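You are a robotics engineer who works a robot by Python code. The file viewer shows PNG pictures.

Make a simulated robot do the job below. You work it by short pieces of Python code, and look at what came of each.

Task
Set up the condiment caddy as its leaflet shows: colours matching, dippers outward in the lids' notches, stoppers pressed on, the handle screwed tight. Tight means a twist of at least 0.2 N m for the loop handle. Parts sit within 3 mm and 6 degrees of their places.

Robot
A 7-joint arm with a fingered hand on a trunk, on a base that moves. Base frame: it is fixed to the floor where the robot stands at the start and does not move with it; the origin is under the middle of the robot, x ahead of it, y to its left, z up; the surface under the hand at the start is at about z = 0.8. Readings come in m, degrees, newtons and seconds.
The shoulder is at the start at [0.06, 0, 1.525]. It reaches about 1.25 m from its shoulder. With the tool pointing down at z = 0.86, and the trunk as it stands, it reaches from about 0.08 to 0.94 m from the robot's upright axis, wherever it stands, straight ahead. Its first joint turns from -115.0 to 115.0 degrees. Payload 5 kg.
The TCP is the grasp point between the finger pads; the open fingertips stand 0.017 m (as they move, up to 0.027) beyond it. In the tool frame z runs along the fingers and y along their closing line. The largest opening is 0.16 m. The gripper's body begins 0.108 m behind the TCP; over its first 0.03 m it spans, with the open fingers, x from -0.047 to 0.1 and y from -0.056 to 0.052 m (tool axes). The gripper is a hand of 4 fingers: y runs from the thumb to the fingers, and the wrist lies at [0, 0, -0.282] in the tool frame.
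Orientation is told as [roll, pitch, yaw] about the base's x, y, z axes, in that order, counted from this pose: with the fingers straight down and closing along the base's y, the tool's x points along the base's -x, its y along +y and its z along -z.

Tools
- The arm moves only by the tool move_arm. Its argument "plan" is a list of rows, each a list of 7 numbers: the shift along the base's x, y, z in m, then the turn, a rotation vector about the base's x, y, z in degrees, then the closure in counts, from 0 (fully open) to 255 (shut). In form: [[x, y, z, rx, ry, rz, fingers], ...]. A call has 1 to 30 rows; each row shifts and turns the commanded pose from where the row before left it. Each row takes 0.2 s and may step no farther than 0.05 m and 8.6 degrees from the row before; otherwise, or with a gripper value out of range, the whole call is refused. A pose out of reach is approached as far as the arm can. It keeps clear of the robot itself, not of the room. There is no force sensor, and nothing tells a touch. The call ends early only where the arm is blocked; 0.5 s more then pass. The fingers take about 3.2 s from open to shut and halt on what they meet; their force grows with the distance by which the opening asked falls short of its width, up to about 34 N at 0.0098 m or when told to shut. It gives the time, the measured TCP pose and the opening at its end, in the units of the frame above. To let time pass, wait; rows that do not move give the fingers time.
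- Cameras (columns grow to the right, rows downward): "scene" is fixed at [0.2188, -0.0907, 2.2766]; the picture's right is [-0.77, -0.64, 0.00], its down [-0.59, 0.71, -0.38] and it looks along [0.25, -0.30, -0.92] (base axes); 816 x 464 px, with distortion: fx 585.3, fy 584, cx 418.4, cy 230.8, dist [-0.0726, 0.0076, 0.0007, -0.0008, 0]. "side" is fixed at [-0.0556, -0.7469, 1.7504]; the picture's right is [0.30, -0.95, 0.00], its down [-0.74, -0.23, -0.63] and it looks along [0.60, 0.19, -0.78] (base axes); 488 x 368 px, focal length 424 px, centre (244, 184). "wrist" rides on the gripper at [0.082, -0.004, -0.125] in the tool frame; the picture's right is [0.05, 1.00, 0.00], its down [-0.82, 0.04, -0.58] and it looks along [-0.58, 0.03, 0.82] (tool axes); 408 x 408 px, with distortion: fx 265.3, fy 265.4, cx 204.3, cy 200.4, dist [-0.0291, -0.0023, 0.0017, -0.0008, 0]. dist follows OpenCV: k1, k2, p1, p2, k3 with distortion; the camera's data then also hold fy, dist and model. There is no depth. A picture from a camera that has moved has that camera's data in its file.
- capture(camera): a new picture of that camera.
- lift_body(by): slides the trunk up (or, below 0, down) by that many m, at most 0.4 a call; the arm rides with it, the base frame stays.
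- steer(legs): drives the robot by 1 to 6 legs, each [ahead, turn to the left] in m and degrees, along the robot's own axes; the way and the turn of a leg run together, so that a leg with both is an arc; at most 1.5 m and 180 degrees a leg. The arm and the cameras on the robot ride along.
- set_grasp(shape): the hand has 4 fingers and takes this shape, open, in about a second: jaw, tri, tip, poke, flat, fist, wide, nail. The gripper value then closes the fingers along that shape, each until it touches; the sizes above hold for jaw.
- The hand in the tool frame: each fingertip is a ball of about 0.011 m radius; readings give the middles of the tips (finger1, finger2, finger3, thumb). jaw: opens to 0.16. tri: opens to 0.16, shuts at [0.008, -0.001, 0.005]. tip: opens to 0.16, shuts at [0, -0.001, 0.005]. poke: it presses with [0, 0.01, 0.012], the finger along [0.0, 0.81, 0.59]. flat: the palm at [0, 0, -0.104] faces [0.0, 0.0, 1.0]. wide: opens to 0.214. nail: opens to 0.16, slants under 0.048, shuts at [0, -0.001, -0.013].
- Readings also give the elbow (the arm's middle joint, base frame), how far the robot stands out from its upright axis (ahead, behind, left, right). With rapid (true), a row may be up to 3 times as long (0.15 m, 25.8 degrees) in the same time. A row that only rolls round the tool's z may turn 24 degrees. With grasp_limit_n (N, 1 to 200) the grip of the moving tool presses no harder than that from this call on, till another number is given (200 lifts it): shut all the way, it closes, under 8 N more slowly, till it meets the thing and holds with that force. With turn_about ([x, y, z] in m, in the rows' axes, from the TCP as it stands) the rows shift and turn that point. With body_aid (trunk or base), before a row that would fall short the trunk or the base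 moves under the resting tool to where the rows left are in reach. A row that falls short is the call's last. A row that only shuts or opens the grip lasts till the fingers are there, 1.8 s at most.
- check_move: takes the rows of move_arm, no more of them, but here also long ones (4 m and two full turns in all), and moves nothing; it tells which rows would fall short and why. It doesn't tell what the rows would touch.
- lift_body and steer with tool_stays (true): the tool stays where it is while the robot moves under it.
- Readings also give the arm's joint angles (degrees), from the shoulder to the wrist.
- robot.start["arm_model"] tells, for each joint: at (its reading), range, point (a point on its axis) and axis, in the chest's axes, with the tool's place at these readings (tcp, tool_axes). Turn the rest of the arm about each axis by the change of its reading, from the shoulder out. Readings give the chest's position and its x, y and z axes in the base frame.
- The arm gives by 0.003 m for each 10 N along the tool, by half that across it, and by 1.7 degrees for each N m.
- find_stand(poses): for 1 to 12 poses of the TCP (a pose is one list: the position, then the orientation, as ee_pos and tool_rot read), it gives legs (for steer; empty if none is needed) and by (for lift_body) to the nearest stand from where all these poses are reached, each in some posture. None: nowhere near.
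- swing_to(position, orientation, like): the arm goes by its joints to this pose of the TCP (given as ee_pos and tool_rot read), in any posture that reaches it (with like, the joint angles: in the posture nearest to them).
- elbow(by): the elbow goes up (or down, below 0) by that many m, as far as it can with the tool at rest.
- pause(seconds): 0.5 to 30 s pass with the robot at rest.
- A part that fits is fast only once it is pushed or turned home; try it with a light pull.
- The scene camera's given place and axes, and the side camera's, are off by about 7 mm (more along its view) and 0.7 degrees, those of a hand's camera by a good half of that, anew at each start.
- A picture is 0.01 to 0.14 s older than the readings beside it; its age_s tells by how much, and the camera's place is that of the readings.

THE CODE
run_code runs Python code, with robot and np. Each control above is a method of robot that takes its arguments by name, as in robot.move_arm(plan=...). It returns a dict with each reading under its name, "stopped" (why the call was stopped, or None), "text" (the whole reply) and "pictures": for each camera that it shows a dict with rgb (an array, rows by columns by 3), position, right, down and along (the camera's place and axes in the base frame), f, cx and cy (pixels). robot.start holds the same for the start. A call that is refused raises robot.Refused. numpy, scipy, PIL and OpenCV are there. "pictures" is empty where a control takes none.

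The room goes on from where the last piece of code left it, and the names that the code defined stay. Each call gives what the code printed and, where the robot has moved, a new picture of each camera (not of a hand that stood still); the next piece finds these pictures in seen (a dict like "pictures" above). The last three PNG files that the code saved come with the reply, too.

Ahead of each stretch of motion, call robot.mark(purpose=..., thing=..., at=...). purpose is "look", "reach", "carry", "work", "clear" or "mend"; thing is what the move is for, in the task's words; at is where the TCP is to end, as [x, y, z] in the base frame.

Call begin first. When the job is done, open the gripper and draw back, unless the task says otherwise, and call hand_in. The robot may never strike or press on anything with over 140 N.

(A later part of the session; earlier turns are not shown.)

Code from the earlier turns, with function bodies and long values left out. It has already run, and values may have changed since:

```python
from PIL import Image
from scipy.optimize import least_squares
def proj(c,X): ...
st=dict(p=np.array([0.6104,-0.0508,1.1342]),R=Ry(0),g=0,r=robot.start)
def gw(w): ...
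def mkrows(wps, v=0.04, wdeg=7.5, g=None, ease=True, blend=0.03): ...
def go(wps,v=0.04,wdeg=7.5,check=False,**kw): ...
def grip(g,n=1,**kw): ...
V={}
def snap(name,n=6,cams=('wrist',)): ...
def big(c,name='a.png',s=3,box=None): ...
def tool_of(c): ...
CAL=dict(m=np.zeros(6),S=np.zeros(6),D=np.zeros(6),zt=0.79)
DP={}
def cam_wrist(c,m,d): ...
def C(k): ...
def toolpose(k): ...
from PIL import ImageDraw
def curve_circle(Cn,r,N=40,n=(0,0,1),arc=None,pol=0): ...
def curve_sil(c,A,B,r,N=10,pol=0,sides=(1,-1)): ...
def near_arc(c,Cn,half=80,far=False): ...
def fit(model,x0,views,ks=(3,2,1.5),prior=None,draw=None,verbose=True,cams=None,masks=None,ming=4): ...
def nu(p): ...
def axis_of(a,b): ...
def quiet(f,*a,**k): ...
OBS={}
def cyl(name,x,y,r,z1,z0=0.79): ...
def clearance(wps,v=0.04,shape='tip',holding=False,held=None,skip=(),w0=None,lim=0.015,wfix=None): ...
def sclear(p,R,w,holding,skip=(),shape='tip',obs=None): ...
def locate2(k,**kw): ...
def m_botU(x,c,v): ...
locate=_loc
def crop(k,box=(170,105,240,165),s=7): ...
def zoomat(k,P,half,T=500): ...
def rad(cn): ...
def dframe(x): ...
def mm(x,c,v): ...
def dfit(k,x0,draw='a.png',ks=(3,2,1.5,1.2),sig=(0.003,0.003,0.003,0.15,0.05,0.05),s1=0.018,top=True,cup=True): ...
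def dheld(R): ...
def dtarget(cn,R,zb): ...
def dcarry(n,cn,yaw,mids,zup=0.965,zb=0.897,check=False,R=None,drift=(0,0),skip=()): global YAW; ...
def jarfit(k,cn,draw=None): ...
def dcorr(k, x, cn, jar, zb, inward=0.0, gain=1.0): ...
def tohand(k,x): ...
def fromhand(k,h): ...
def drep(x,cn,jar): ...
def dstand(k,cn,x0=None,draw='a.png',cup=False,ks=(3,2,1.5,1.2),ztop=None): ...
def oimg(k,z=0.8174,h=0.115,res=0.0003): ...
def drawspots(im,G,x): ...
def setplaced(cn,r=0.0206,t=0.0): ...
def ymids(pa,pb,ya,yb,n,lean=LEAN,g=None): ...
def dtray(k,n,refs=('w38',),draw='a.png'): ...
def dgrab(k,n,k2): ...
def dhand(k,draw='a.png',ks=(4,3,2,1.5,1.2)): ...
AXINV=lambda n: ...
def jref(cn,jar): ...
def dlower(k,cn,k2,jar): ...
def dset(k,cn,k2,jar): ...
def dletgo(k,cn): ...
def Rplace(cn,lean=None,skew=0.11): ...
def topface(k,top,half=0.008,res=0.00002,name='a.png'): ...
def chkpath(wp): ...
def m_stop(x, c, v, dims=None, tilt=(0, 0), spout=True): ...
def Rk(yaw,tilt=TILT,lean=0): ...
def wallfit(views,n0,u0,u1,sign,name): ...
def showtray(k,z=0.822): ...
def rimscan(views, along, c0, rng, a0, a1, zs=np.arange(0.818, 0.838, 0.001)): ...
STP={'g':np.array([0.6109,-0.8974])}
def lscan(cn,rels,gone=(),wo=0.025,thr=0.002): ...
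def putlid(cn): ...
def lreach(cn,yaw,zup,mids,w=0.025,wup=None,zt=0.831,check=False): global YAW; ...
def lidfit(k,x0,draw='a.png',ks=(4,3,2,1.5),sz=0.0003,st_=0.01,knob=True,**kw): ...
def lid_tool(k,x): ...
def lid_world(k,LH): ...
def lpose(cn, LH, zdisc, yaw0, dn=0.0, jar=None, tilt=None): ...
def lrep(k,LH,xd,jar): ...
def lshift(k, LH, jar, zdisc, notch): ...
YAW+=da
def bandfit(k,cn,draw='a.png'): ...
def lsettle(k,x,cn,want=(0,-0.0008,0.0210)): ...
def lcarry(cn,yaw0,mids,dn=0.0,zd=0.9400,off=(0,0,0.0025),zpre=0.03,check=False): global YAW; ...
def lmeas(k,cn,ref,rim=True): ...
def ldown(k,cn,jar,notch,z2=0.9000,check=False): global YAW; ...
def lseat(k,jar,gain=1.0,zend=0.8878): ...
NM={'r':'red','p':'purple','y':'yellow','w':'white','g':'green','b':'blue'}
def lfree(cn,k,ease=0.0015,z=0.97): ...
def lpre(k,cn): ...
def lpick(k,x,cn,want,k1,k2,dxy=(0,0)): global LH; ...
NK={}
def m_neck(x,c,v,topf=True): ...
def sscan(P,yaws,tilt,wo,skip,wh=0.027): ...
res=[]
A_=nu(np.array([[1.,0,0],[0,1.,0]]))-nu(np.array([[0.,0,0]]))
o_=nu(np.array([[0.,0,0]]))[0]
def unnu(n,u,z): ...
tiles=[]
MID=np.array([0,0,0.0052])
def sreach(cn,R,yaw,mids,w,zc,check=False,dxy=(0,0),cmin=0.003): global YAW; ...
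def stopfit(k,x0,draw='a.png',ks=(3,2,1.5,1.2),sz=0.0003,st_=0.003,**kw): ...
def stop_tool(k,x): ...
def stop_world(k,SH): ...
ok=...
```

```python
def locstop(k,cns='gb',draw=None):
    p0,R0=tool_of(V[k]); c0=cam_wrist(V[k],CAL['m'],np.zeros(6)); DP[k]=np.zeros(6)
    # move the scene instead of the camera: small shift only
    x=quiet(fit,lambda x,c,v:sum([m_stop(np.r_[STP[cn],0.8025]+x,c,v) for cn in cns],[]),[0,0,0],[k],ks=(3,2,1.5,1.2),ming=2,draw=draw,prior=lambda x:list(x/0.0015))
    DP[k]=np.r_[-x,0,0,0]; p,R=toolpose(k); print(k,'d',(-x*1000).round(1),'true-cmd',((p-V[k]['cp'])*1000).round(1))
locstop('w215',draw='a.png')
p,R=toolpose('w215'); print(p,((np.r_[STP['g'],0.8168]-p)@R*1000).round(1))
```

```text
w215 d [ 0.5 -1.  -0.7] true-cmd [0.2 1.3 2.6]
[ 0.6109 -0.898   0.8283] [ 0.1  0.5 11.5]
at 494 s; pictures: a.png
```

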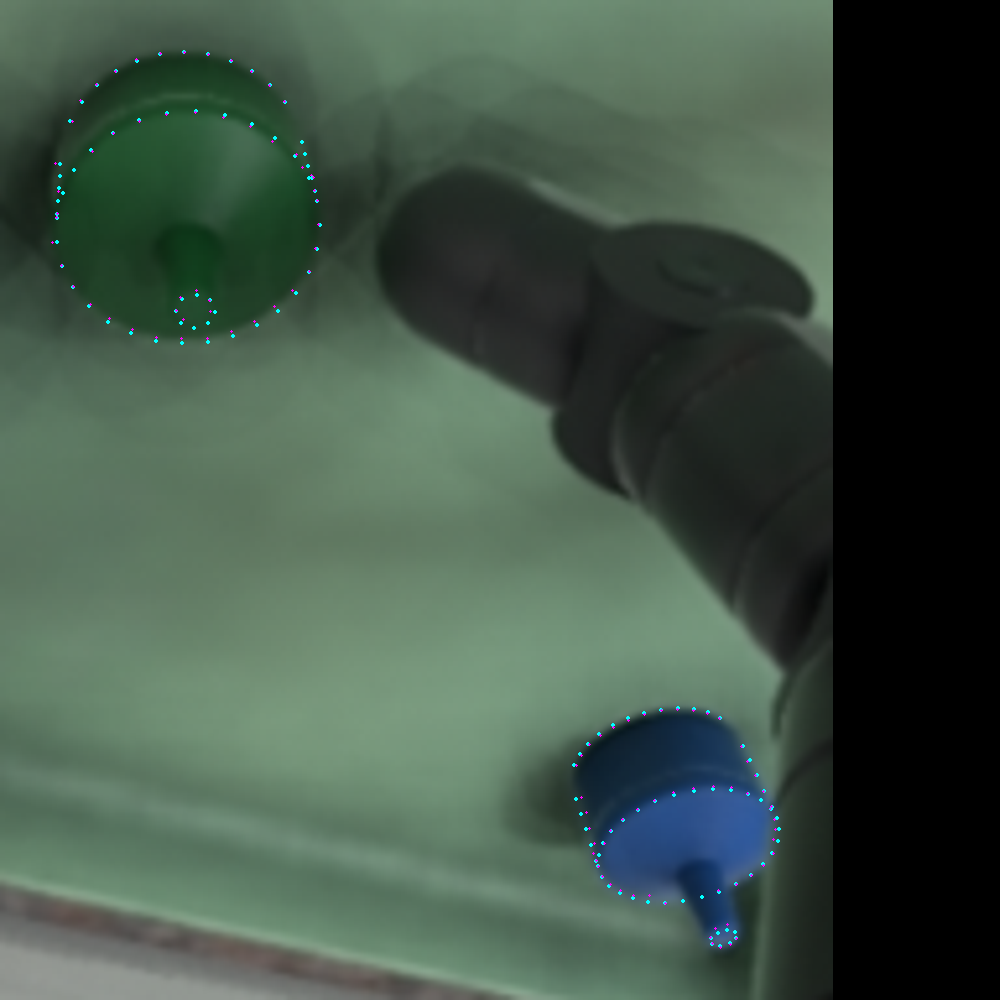

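```python
d=R@(np.array([0.0001,0.0005,0.0115])-[0,0.0,0.0047])
go([(st['p']+d,None,None)],v=0.004); grip(255,grasp_limit_n=20)
snap('w216'); locstop('w216',draw='a.png')
xs=stopfit('w216',[*STP['g'],0.8025],draw='b.png'); SH=stop_tool('w216',xs); print(SH)
p,R=toolpose('w216'); print('tips',[(p+R@np.array(t)).round(4) for t in st['r']['fingertips']])
```

```text
t 494.2 stop None pos [0.6103, -0.8993, 0.8245] rot [2.2, 0.4, 0.0] w 0.0412 | cmd [ 0.6106 -0.8985  0.8189] [2.3 0.  0. ]
  tips [[0.0295, 0.1247, -0.0151], [0.0005, 0.0325, 0.0063], [-0.0296, 0.1224, -0.0123], [-0.001, -0.033, 0.0042]] J [-2.8, 69.8, -17.6, 79.5, 31.1, 37.3, -146.1] elb [0.4251, -0.6821, 1.4598]
t 495.7 stop None pos [0.6088, -0.8979, 0.823] rot [2.2, 0.4, 0.0] w 0.0261 | cmd [ 0.6106 -0.8985  0.8189] [2.3 0.  0. ]
  tips [[0.0297, 0.113, -0.0058], [-0.0002, 0.0225, 0.0058], [-0.0296, 0.1114, -0.0045], [0.0002, -0.0251, 0.0045]] J [-2.9, 69.8, -17.6, 79.5, 31.1, 37.2, -146.1] elb [0.4251, -0.6821, 1.4598]
w216 d [ 0.7 -1.2  0.5] true-cmd [-0.5  0.9  4.2]
  stopper foot [ 0.611  -0.8973  0.8021] tilt [ 0.1 -0. ]
(array([-0.001 , -0.0005,  0.021 ]), array([ 0.0042,  0.0379, -0.9993]))
tips [array([ 0.5804, -0.7849,  0.8334]), array([ 0.6103, -0.8749,  0.8182]), array([ 0.6396, -0.7864,  0.8317]), array([ 0.6099, -0.9225,  0.8177])]
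at 496 s; pictures: scene, wrist, side, a.png, b.png
```

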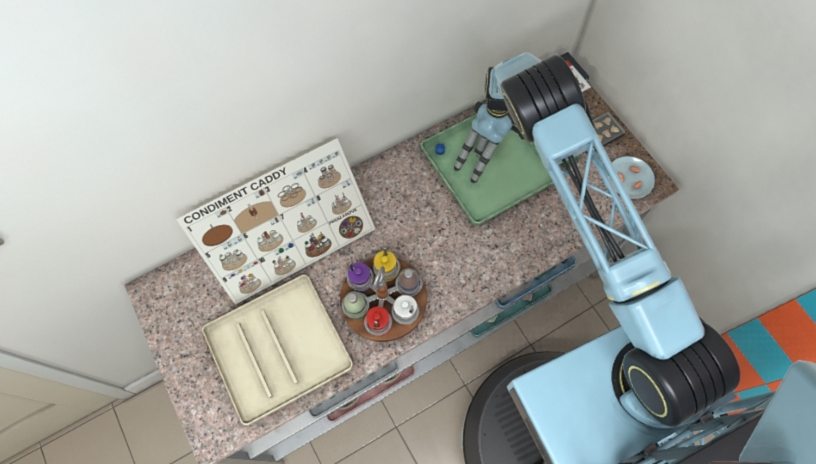

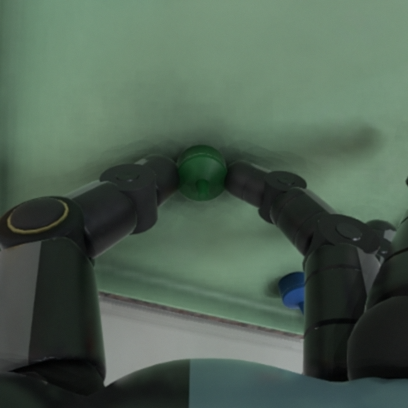

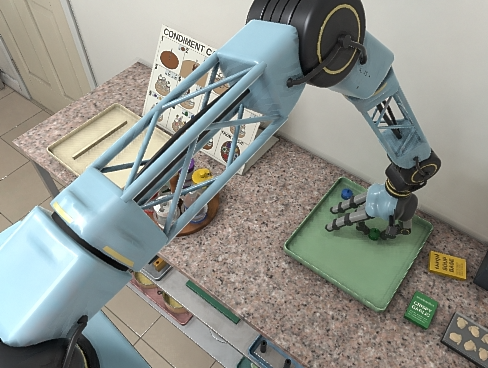

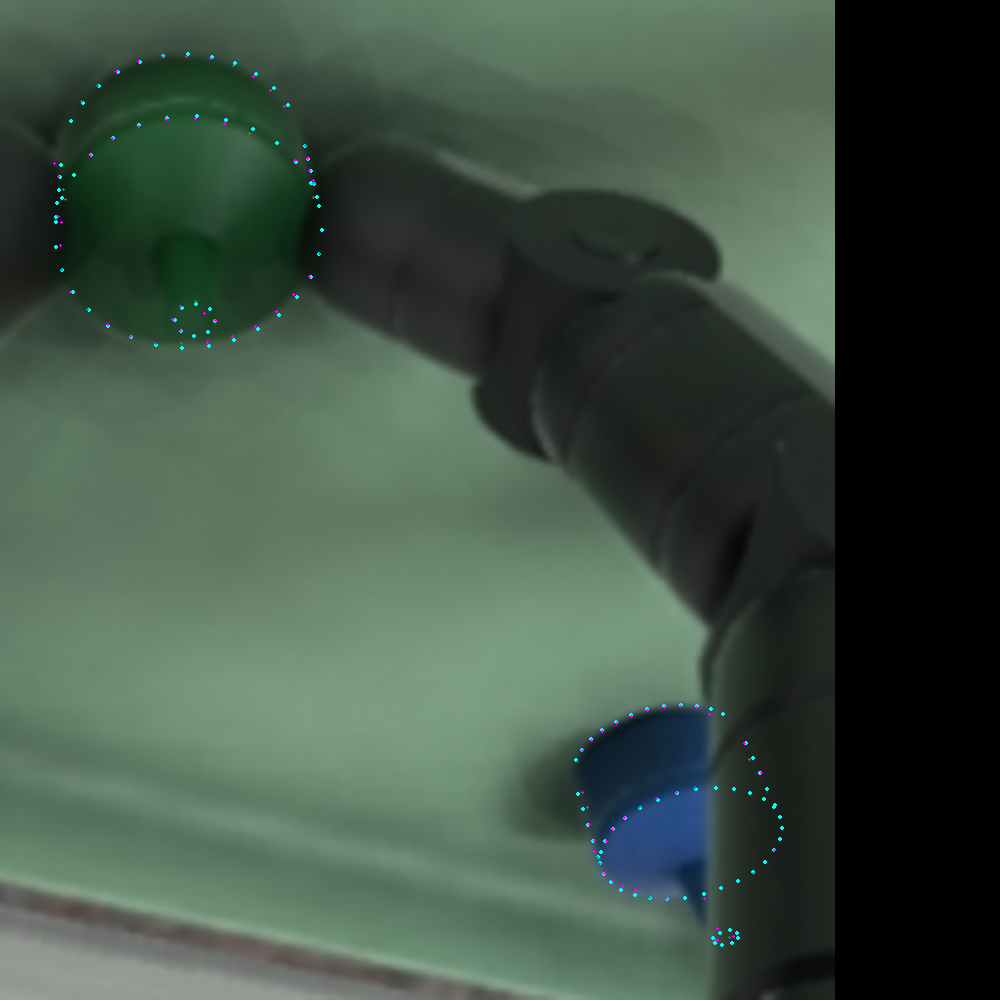

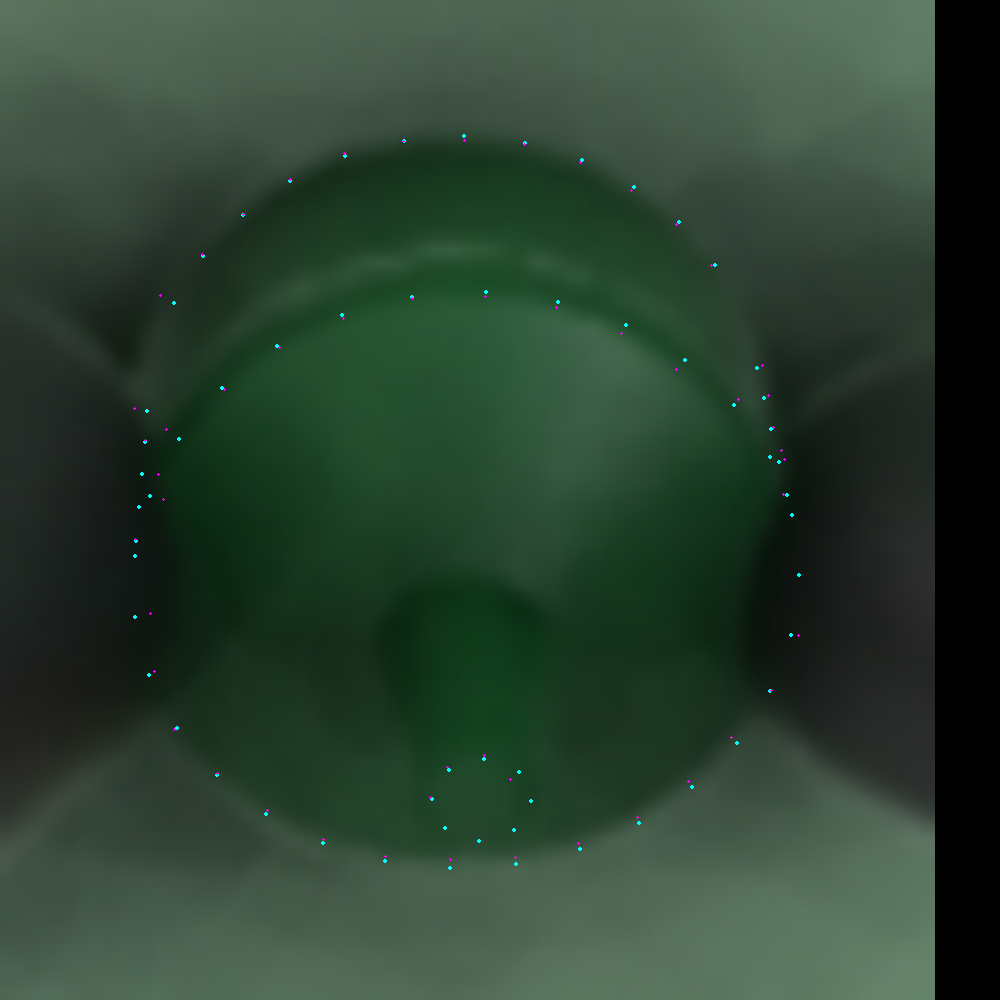

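```python
for q in ('sg','sg2'): OBS.pop(q,None)
robot.mark(purpose='carry',thing='green stopper',at=[float(NK['g'][0]),float(NK['g'][1]),0.927])
go([(st['p']+[0,0,0.012],None,None),(st['p']+[-0.003,0.003,0.05],None,None)],v=[0.008,0.025])
snap('w217'); DP['w217']=np.zeros(6)
x4=stopfit('w217',stop_world('w217',SH),sz=0.001,st_=0.03); print(stop_tool('w217',x4))
bs=(165,130,240,210); Image.fromarray(np.hstack([crop(q,bs,8) for q in ('w216','w217')])).save('b.png')
```

```text
t 497.1 stop None pos [0.6077, -0.8952, 0.8716] rot [2.3, 0.4, 0.0] w 0.0258 | cmd [ 0.6076 -0.8955  0.8689] [2.3 0.  0. ]
  tips [[0.0299, 0.0951, 0.005], [-0.0002, 0.0225, 0.0058], [-0.0303, 0.1018, 0.0026], [0.0002, -0.0251, 0.0045]] J [-3.5, 64.9, -18.2, 82.8, 30.0, 38.9, -145.7] elb [0.4133, -0.6673, 1.4978]
  stopper foot [ 0.6084 -0.893   0.8502] tilt [ 0.6 -1.4]
(array([-0.0013, -0.0006,  0.0217]), array([-0.006 ,  0.0163, -0.9998]))
at 497 s; pictures: scene, wrist, side, a.png, b.png
```

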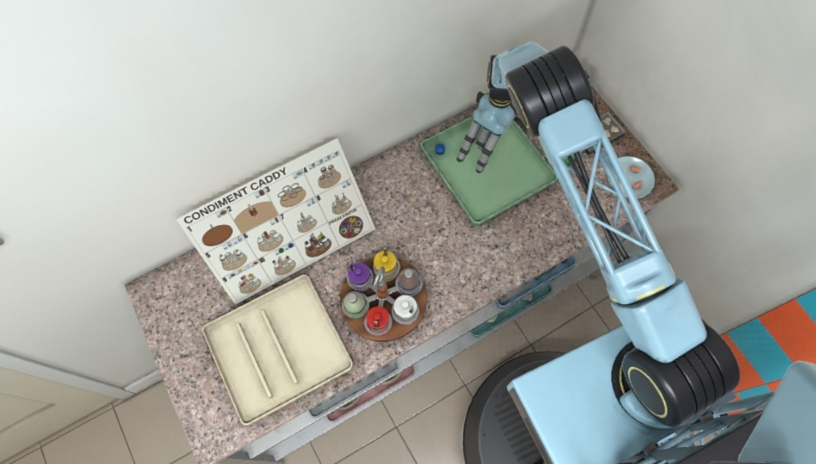

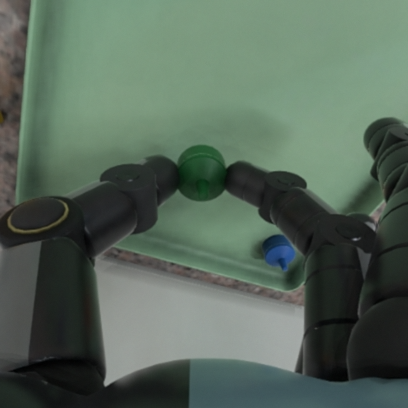

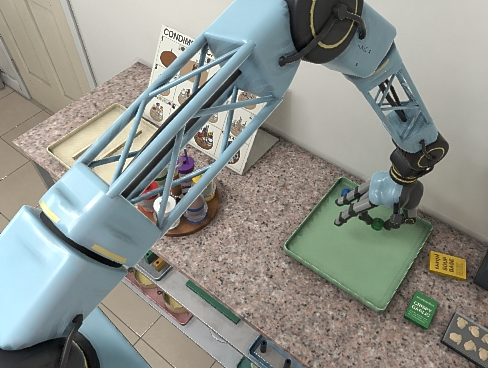

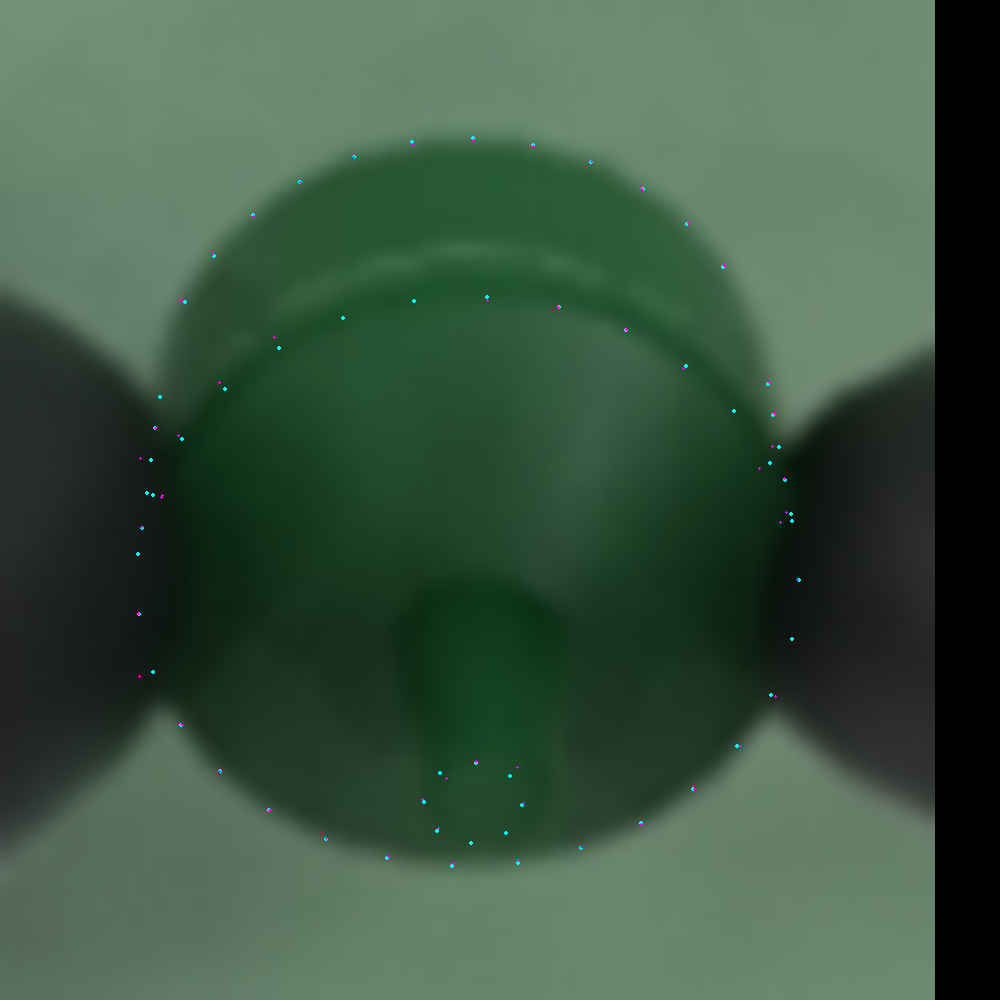

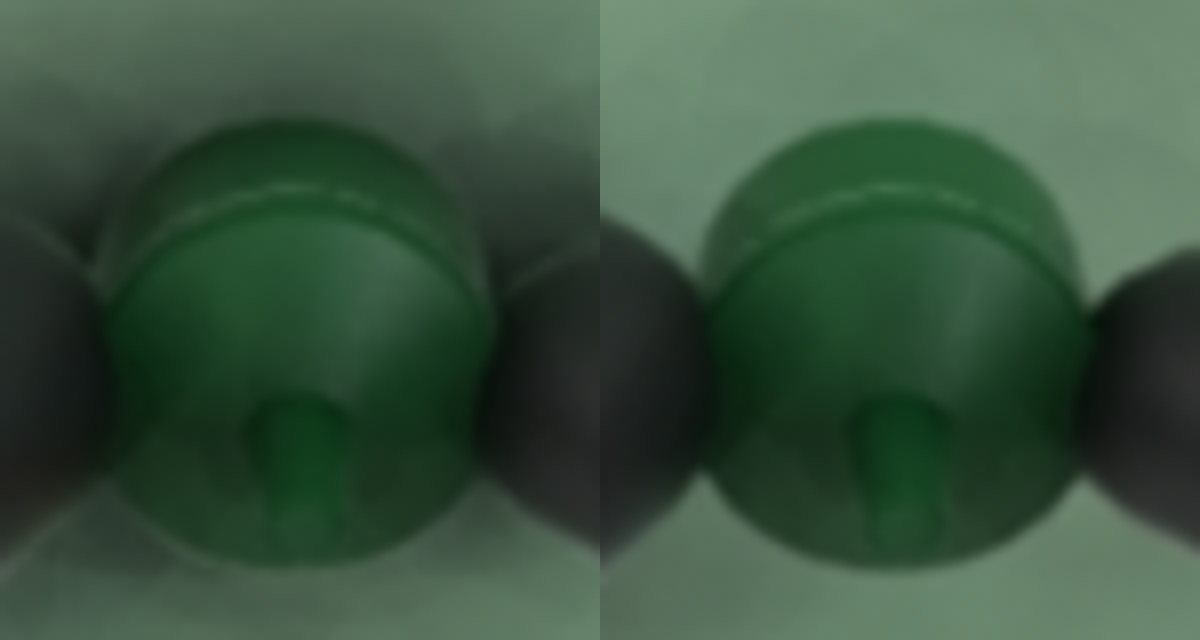

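```python
SH0=(np.array([-0.0009,-0.0007,0.0208]),np.array([0.003,0.036,-0.9993]))
x4=stopfit('w217',stop_world('w217',SH0),sz=0.0001,st_=0.003,draw=None); SH=stop_tool('w217',x4); print(SH)
def scarry(cn,R,yaw,mids,off,zf=0.9280,check=False):
    global YAW
    ph=np.r_[NK[cn][:2],zf]-R@SH[0]-np.array(off); d=np.r_[ph[:2]-mids[-1][0][:2],0]; d/=np.linalg.norm(d)
    wp=list(mids)+[(ph+[0,0,0.03]-d*0.006,R,None),(ph,None,None)]; vv=[0.048]*len(mids)+[0.04,0.013]
    HS=np.array([SH[0]+SH[1]*0.004+[0.011*np.cos(a),0.011*np.sin(a),0] for a in np.radians(np.arange(0,360,45))]); HS=np.c_[HS,np.full(len(HS),0.004)]
    c=clearance(wp,vv,holding=True,held=HS,wfix=0.027); t=robot.check_move(plan=mkrows(wp,0.1,20,ease=False)[0][:30])['text'].split('\n')[0]; print(t)
    if check or c<0.003 or 'every row' not in t: return False
    go(wp,vv,wdeg=8.4); YAW=yaw; return True
ok=scarry('g',Rk(-95,2.3),-95,[(np.array([0.60,-0.82,0.955]),Rk(-10,2.3),None),(np.array([0.61,-0.60,1.025]),Rk(-50,2.3),None),(np.array([0.615,-0.42,1.04]),Rk(-85,2.3),None),(np.array([0.607,-0.315,1.03]),Rk(-95,2.3),None)],(0,0.0025,0.002))
if ok:
    snap('w218'); locate2('w218'); big(V['w218'],'b.png',2.5); print(stop_world('w218',SH))
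    bs=(150,80,255,210); Image.fromarray(np.hstack([crop(q,bs,6) for q in ('w217','w218')])).save('a.png')
```

```text
stopper foot [ 0.6079 -0.8932  0.8511] tilt [ 0.1 -0.4]
(array([-0.0009, -0.0007,  0.0208]), array([ 0.0033,  0.0348, -0.9994]))
rows 22 clear: {'bg3': (5.2, 21, [-0.001, -0.012, 0.017])}
every row is in reach
t 501.7 stop None pos [0.597, -0.3001, 0.9487] rot [2.4, 0.2, -95.0] w 0.0245 | cmd [ 0.5982 -0.3017  0.9469] [  2.3   0.  -95. ]
  tips [[0.0299, 0.0951, 0.005], [0.0004, 0.0216, 0.0063], [-0.0303, 0.1018, 0.0026], [-0.0003, -0.0245, 0.003]] J [-72.0, 55.2, -38.1, 108.9, 58.9, 35.2, -26.2] elb [0.309, -0.1861, 1.5832]
w218 n 160 mad mm 0.06 d [-0.4 -0.2  0.3] [-0.02 -0.   -0.01] sd [0.11 0.07 0.17] | true-cmd [-2.3  2.4  0.5] [ 0.16 -0.12  0.08]
[ 0.596  -0.3001  0.9265 -0.0072  0.0009]
at 502 s; pictures: scene, wrist, side, b.png, a.png
```

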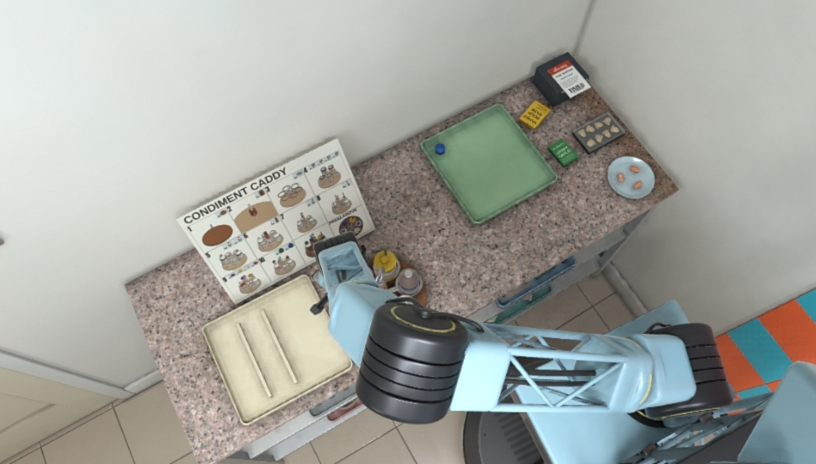

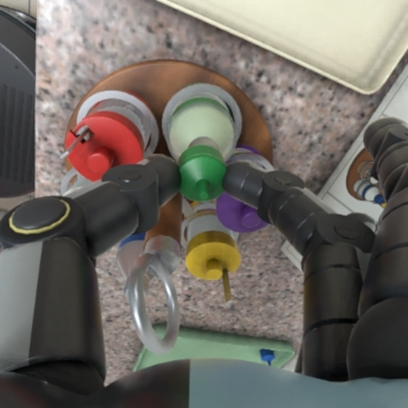

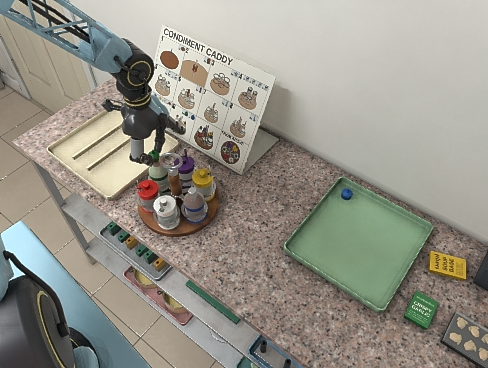

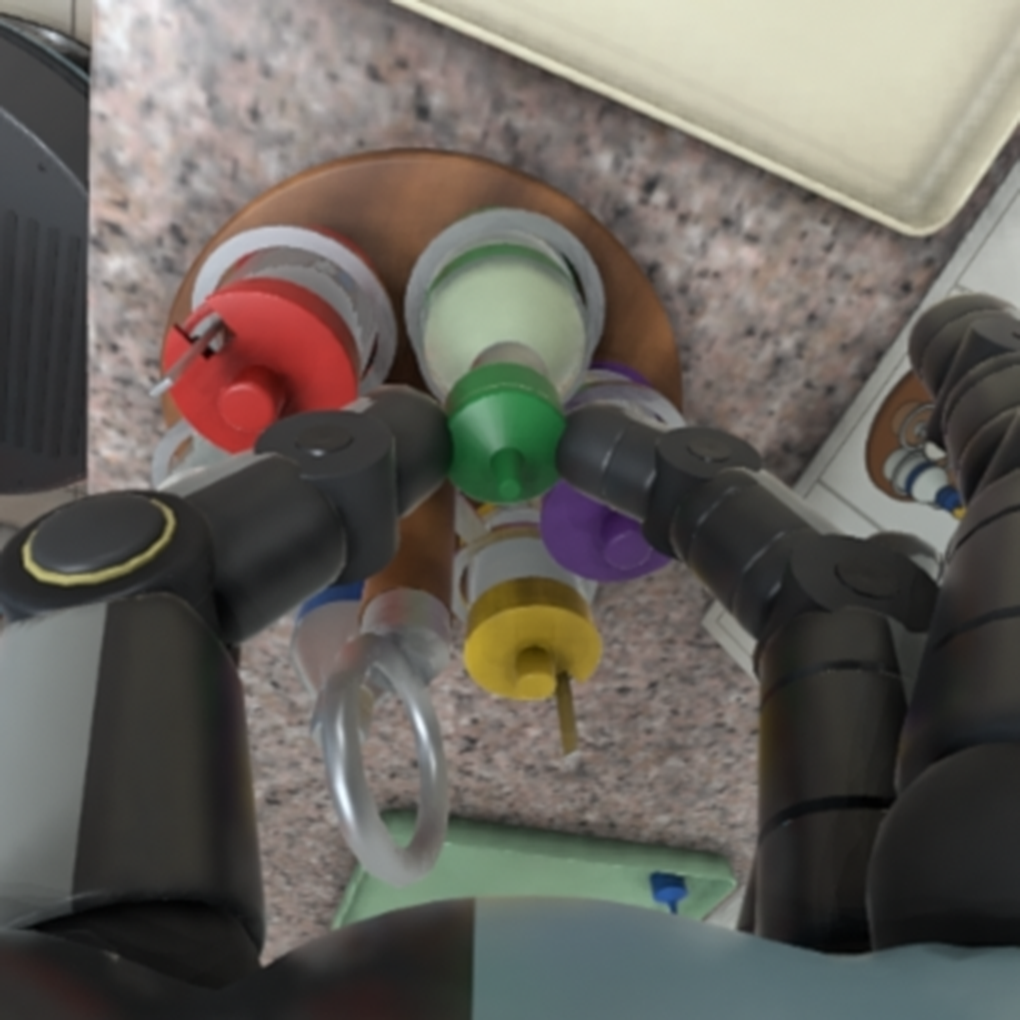

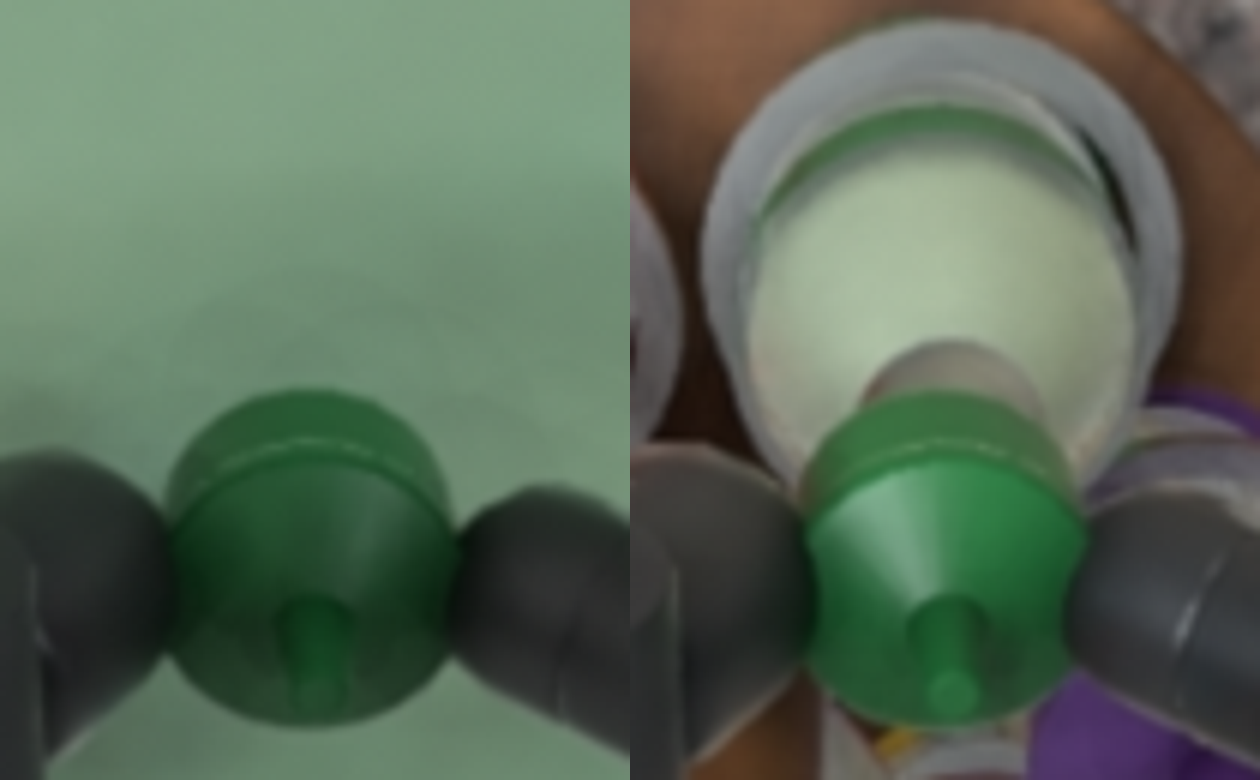

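```python
def m_neck2(x,c,v,full=('w211','w212','w213','w214')):
    top=np.array([x[0],x[1],0.9206]); B=top-[0,0,x[2]]
    if v in full: return curve_sil(c,top-[0,0,0.013],top-[0,0,0.003],x[3],5)+[curve_circle(B,x[3],12,arc=near_arc(c,top,65)),curve_circle(top,0.0097,24)]
    return [curve_circle(B,x[3],40,arc=near_arc(c,top,62))]
xn=fit(m_neck2,[*NK['g'][:2],0.0153,0.0108],['w211','w214','w212','w218'],ks=(2.5,2,1.5),ming=2,draw='a.png')
NB=xn[2:]
def neckfit(k,cn,draw=None,half=62):
    x=quiet(fit,lambda x,c,v:[curve_circle(np.r_[x,0.9206-NB[0]],NB[1],30,arc=near_arc(c,np.r_[x,0.92],half))],NK[cn][:2],[k],ks=(2.5,2,1.5),ming=2,draw=draw); print('  neck seen-known',((x-NK[cn][:2])*1000).round(1)); return x
n0=neckfit('w218','g')
xb1=quiet(fit,lambda x,c,v:m_botU([x[0],x[1],*x[2:]],c,v),[*NK['g'][:2],0.9206,0,0],['w218'],ks=(2.5,2,1.5),ming=2,draw=None) if False else None
x5=stopfit('w218',stop_world('w218',SH),sz=0.0002,st_=0.02,draw='b.png'); print(stop_tool('w218',x5)); print('neck-foot',((n0-x5[:2])*1000).round(1),((xn[:2]-x5[:2])*1000).round(1))
```

```text
x [ 0.5984 -0.2999  0.0161  0.0108] sd(mm) [0.05 0.04 0.13 0.06] n 172 mad px 0.14
  neck seen-known [0.2 0.2]
  stopper foot [ 0.5958 -0.3003  0.9264] tilt [ 0.7 -0.7]
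(array([-0.0011, -0.0008,  0.021 ]), array([-0.0087,  0.056 , -0.9984]))
neck-foot [2.5 0.4] [2.6 0.4]
at 502 s; pictures: a.png, b.png
```

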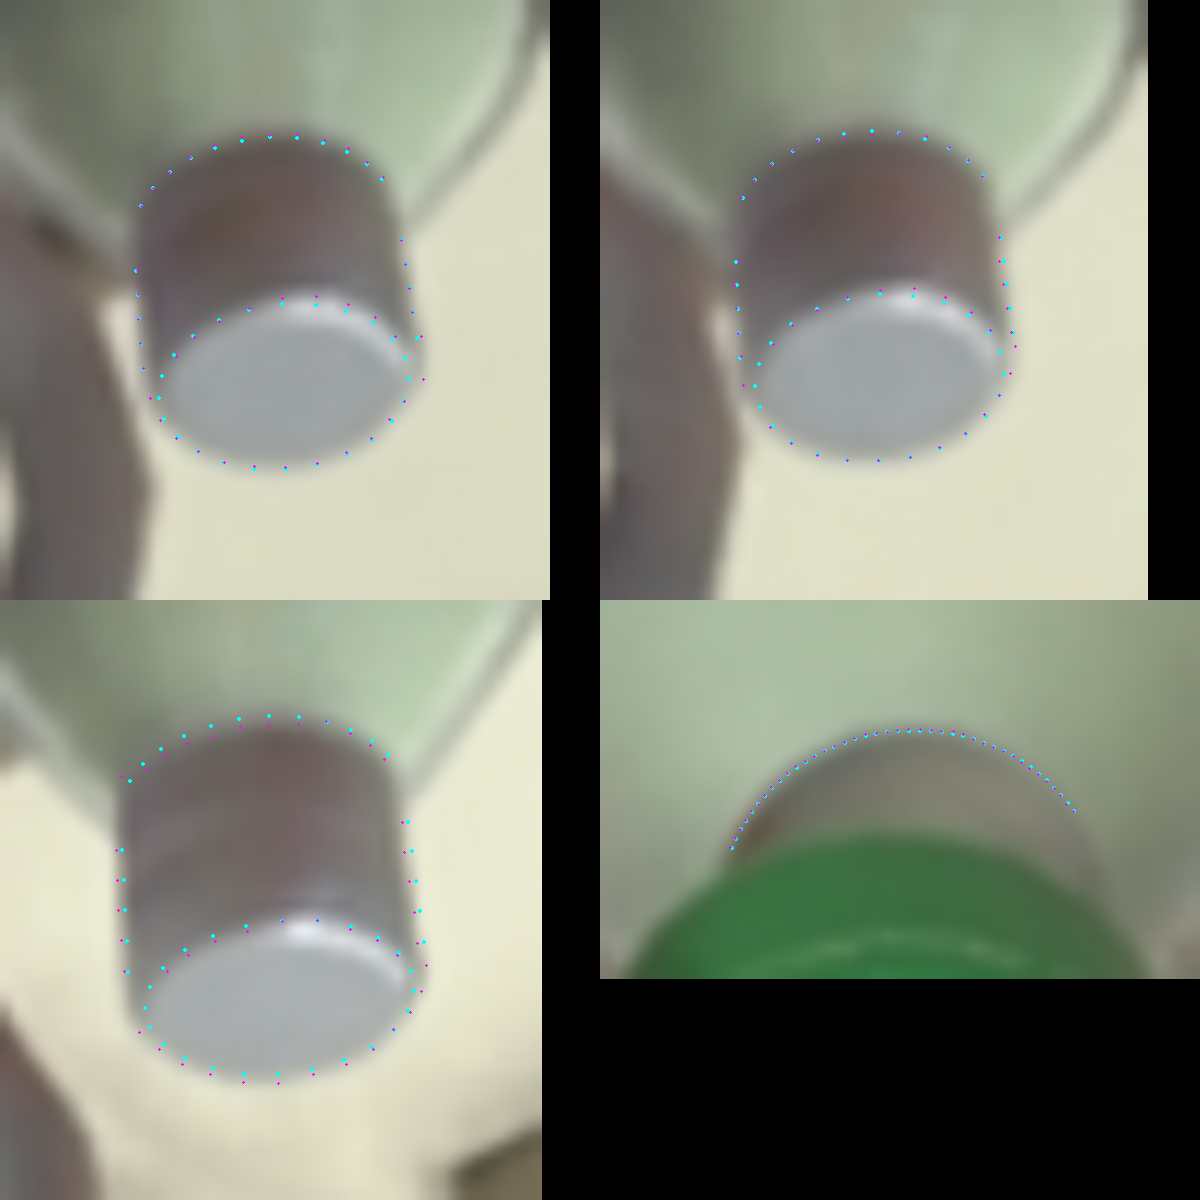

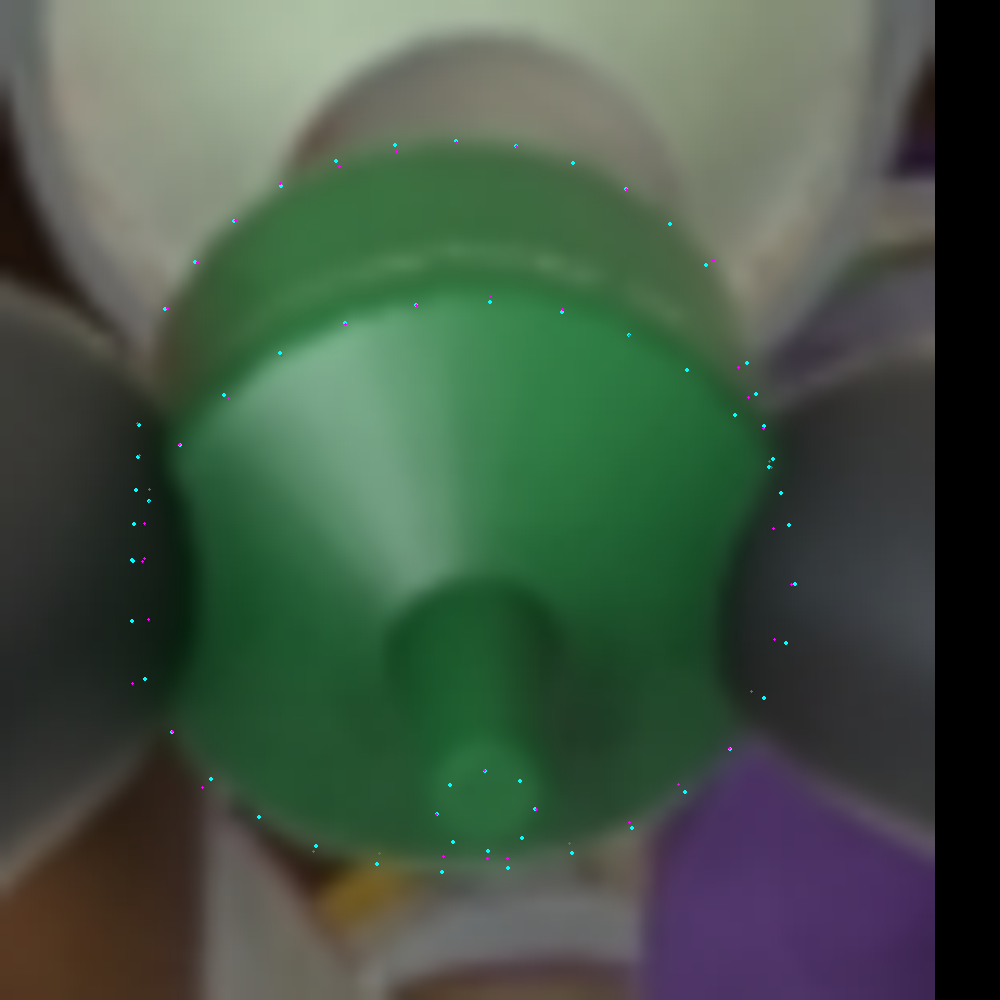

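```python
NK['g']=np.r_[xn[:2],0.9206]
def smeas(k,cn,ref,half=62):
    snap(k); locate2(k); n=neckfit(k,cn,draw='a.png',half=half); x=stop_world(k,SH)
    print('  foot',x[:3].round(4),'neck-foot',((n-x[:2])*1000).round(1))
    bs=(150,80,255,210); Image.fromarray(np.hstack([crop(q,bs,6) for q in (ref,k)])).save('b.png'); return n,x
go([(st['p']+[0.0023,0.0003,-0.0038],None,None)],v=0.003)
n1,x=smeas('w219','g','w218',half=55)
```

```text
t 502.5 stop None pos [0.5987, -0.3005, 0.9451] rot [2.4, 0.2, -95.0] w 0.0242 | cmd [ 0.6005 -0.3014  0.9431] [  2.3   0.  -95. ]
  tips [[0.0299, 0.0951, 0.005], [-0.0002, 0.0195, 0.0048], [-0.0303, 0.1018, 0.0026], [-0.0003, -0.0245, 0.003]] J [-71.7, 55.6, -37.9, 108.5, 59.0, 35.1, -26.2] elb [0.312, -0.1847, 1.5777]
w219 n 160 mad mm 0.06 d [-1.3 -0.9 -0. ] [-0.08 -0.06 -0.03] sd [0.12 0.07 0.18] | true-cmd [-2.5  1.8  0.7] [ 0.19 -0.15  0.09]
  neck seen-known [-0.2 -0.1]
  foot [ 0.5981 -0.3004  0.9229] neck-foot [0.2 0.5]
at 503 s; pictures: scene, wrist, side, a.png, b.png
```

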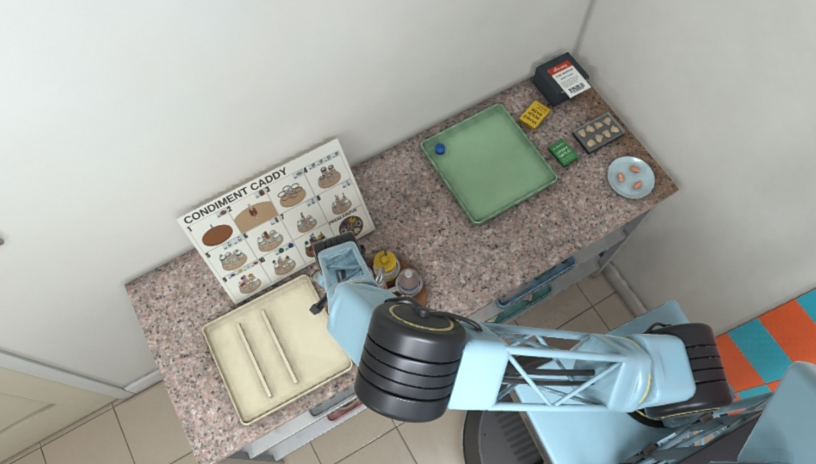

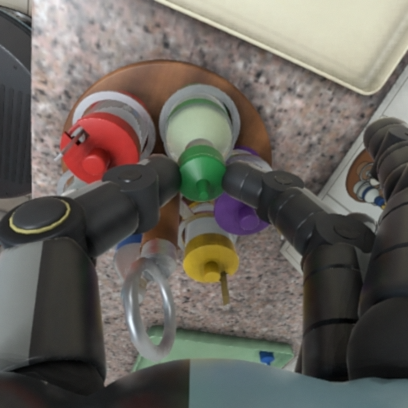

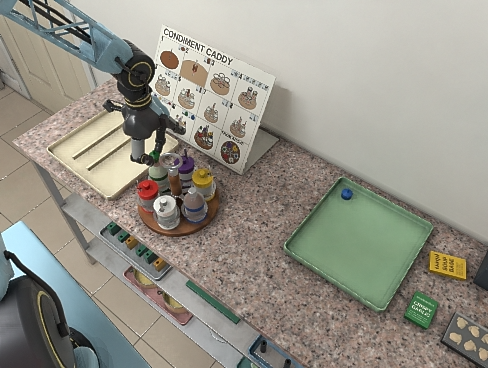

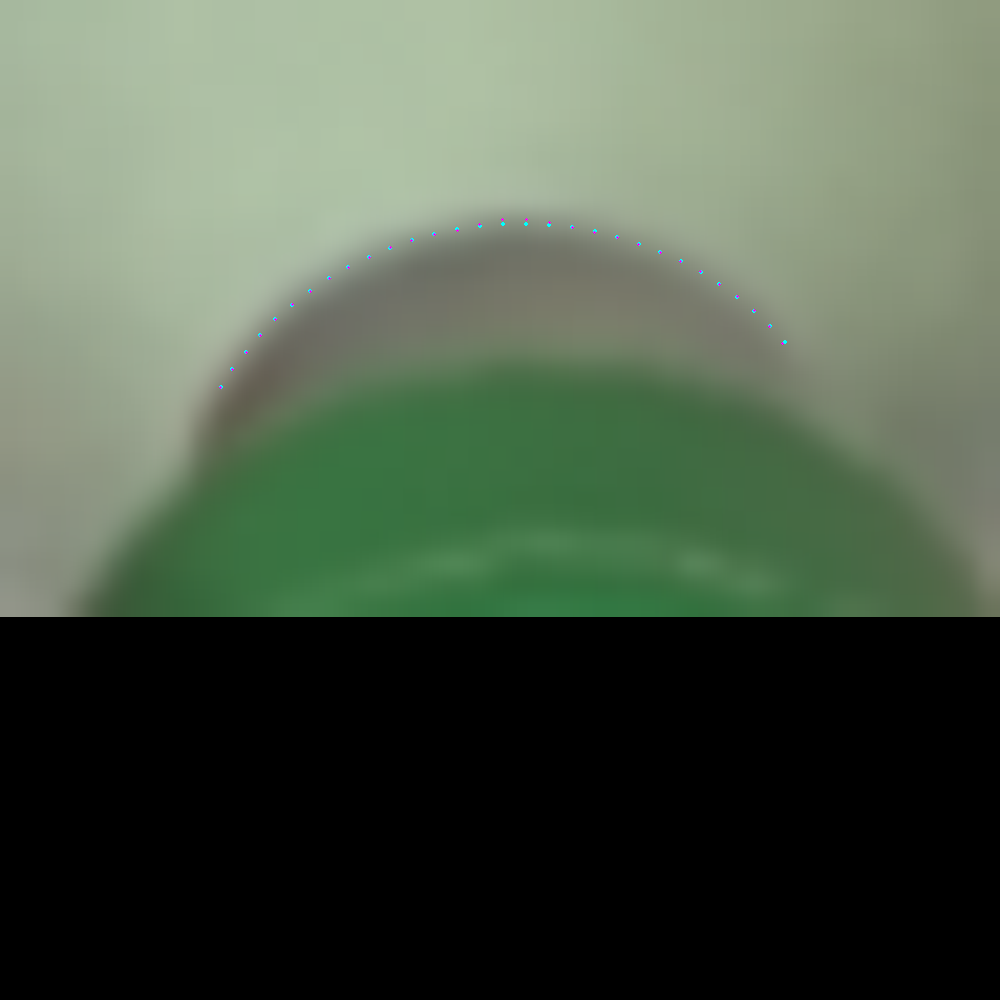

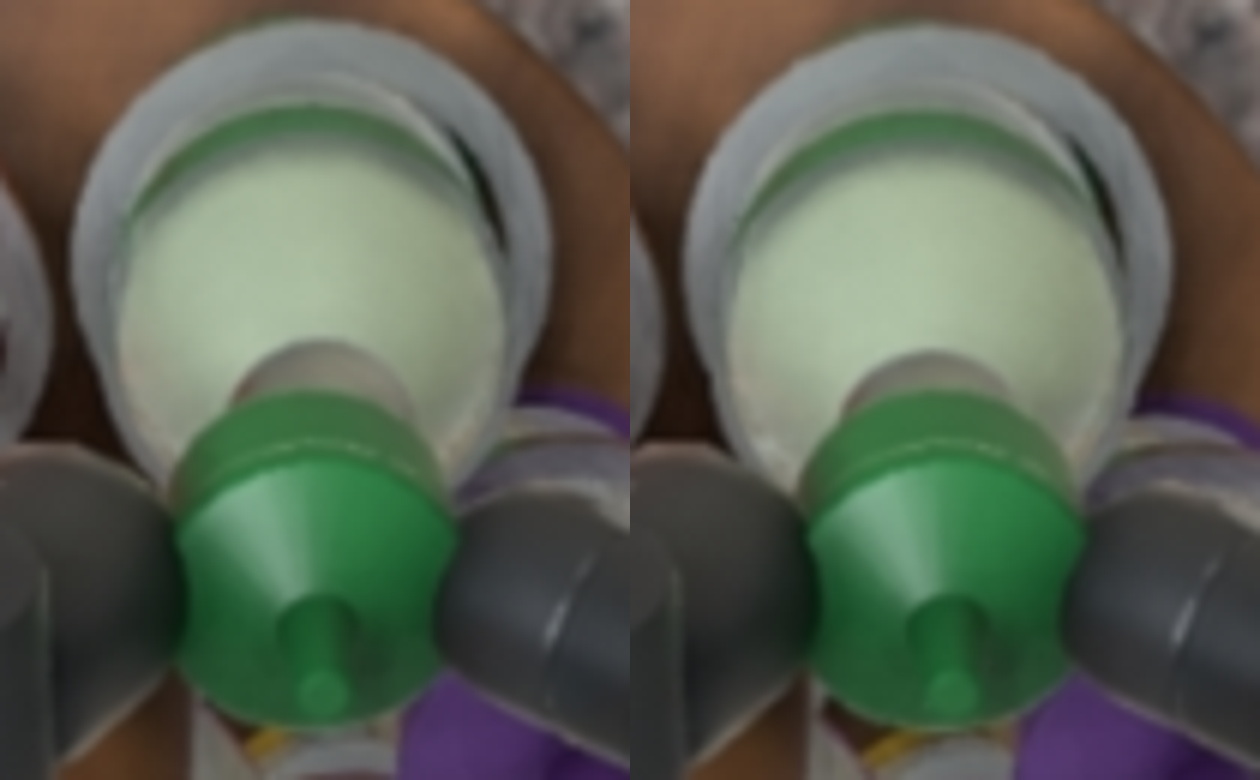

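```python
robot.mark(purpose='work',thing='green stopper',at=[float(st['p'][0]),float(st['p'][1]),0.925])
go([(st['p']+[0.0001,0.0003,-0.008],None,None)],v=0.003)
snap('w220'); locate2('w220'); x=stop_world('w220',SH); print(x)
x5=stopfit('w220',x,sz=0.001,st_=0.03,draw='a.png'); print(stop_tool('w220',x5))
bs=(150,80,255,210); Image.fromarray(np.hstack([crop(q,bs,6) for q in ('w219','w220')])).save('b.png')
```

```text
t 503.7 stop None pos [0.599, -0.2996, 0.9369] rot [2.4, 0.2, -95.0] w 0.0239 | cmd [ 0.6006 -0.3011  0.9351] [  2.3   0.  -95. ]
  tips [[0.0299, 0.0951, 0.005], [-0.0002, 0.0195, 0.0048], [-0.0303, 0.1018, 0.0026], [0.0005, -0.023, 0.0037]] J [-71.2, 56.1, -37.2, 108.2, 59.3, 34.6, -26.4] elb [0.3125, -0.188, 1.5753]
w220 n 160 mad mm 0.06 d [-0.5  0.1 -0.5] [ 0.09  0.08 -0.01] sd [0.12 0.07 0.18] | true-cmd [-1.7  2.   1.5] [ 0.16 -0.13  0.08]
[ 0.5989 -0.3     0.9157 -0.0073  0.001 ]
  stopper foot [ 0.5987 -0.3005  0.9157] tilt [0.4 0.9]
(array([-0.0014, -0.0009,  0.0208]), array([ 0.0194,  0.0471, -0.9987]))
at 504 s; pictures: scene, wrist, side, a.png, b.png
```

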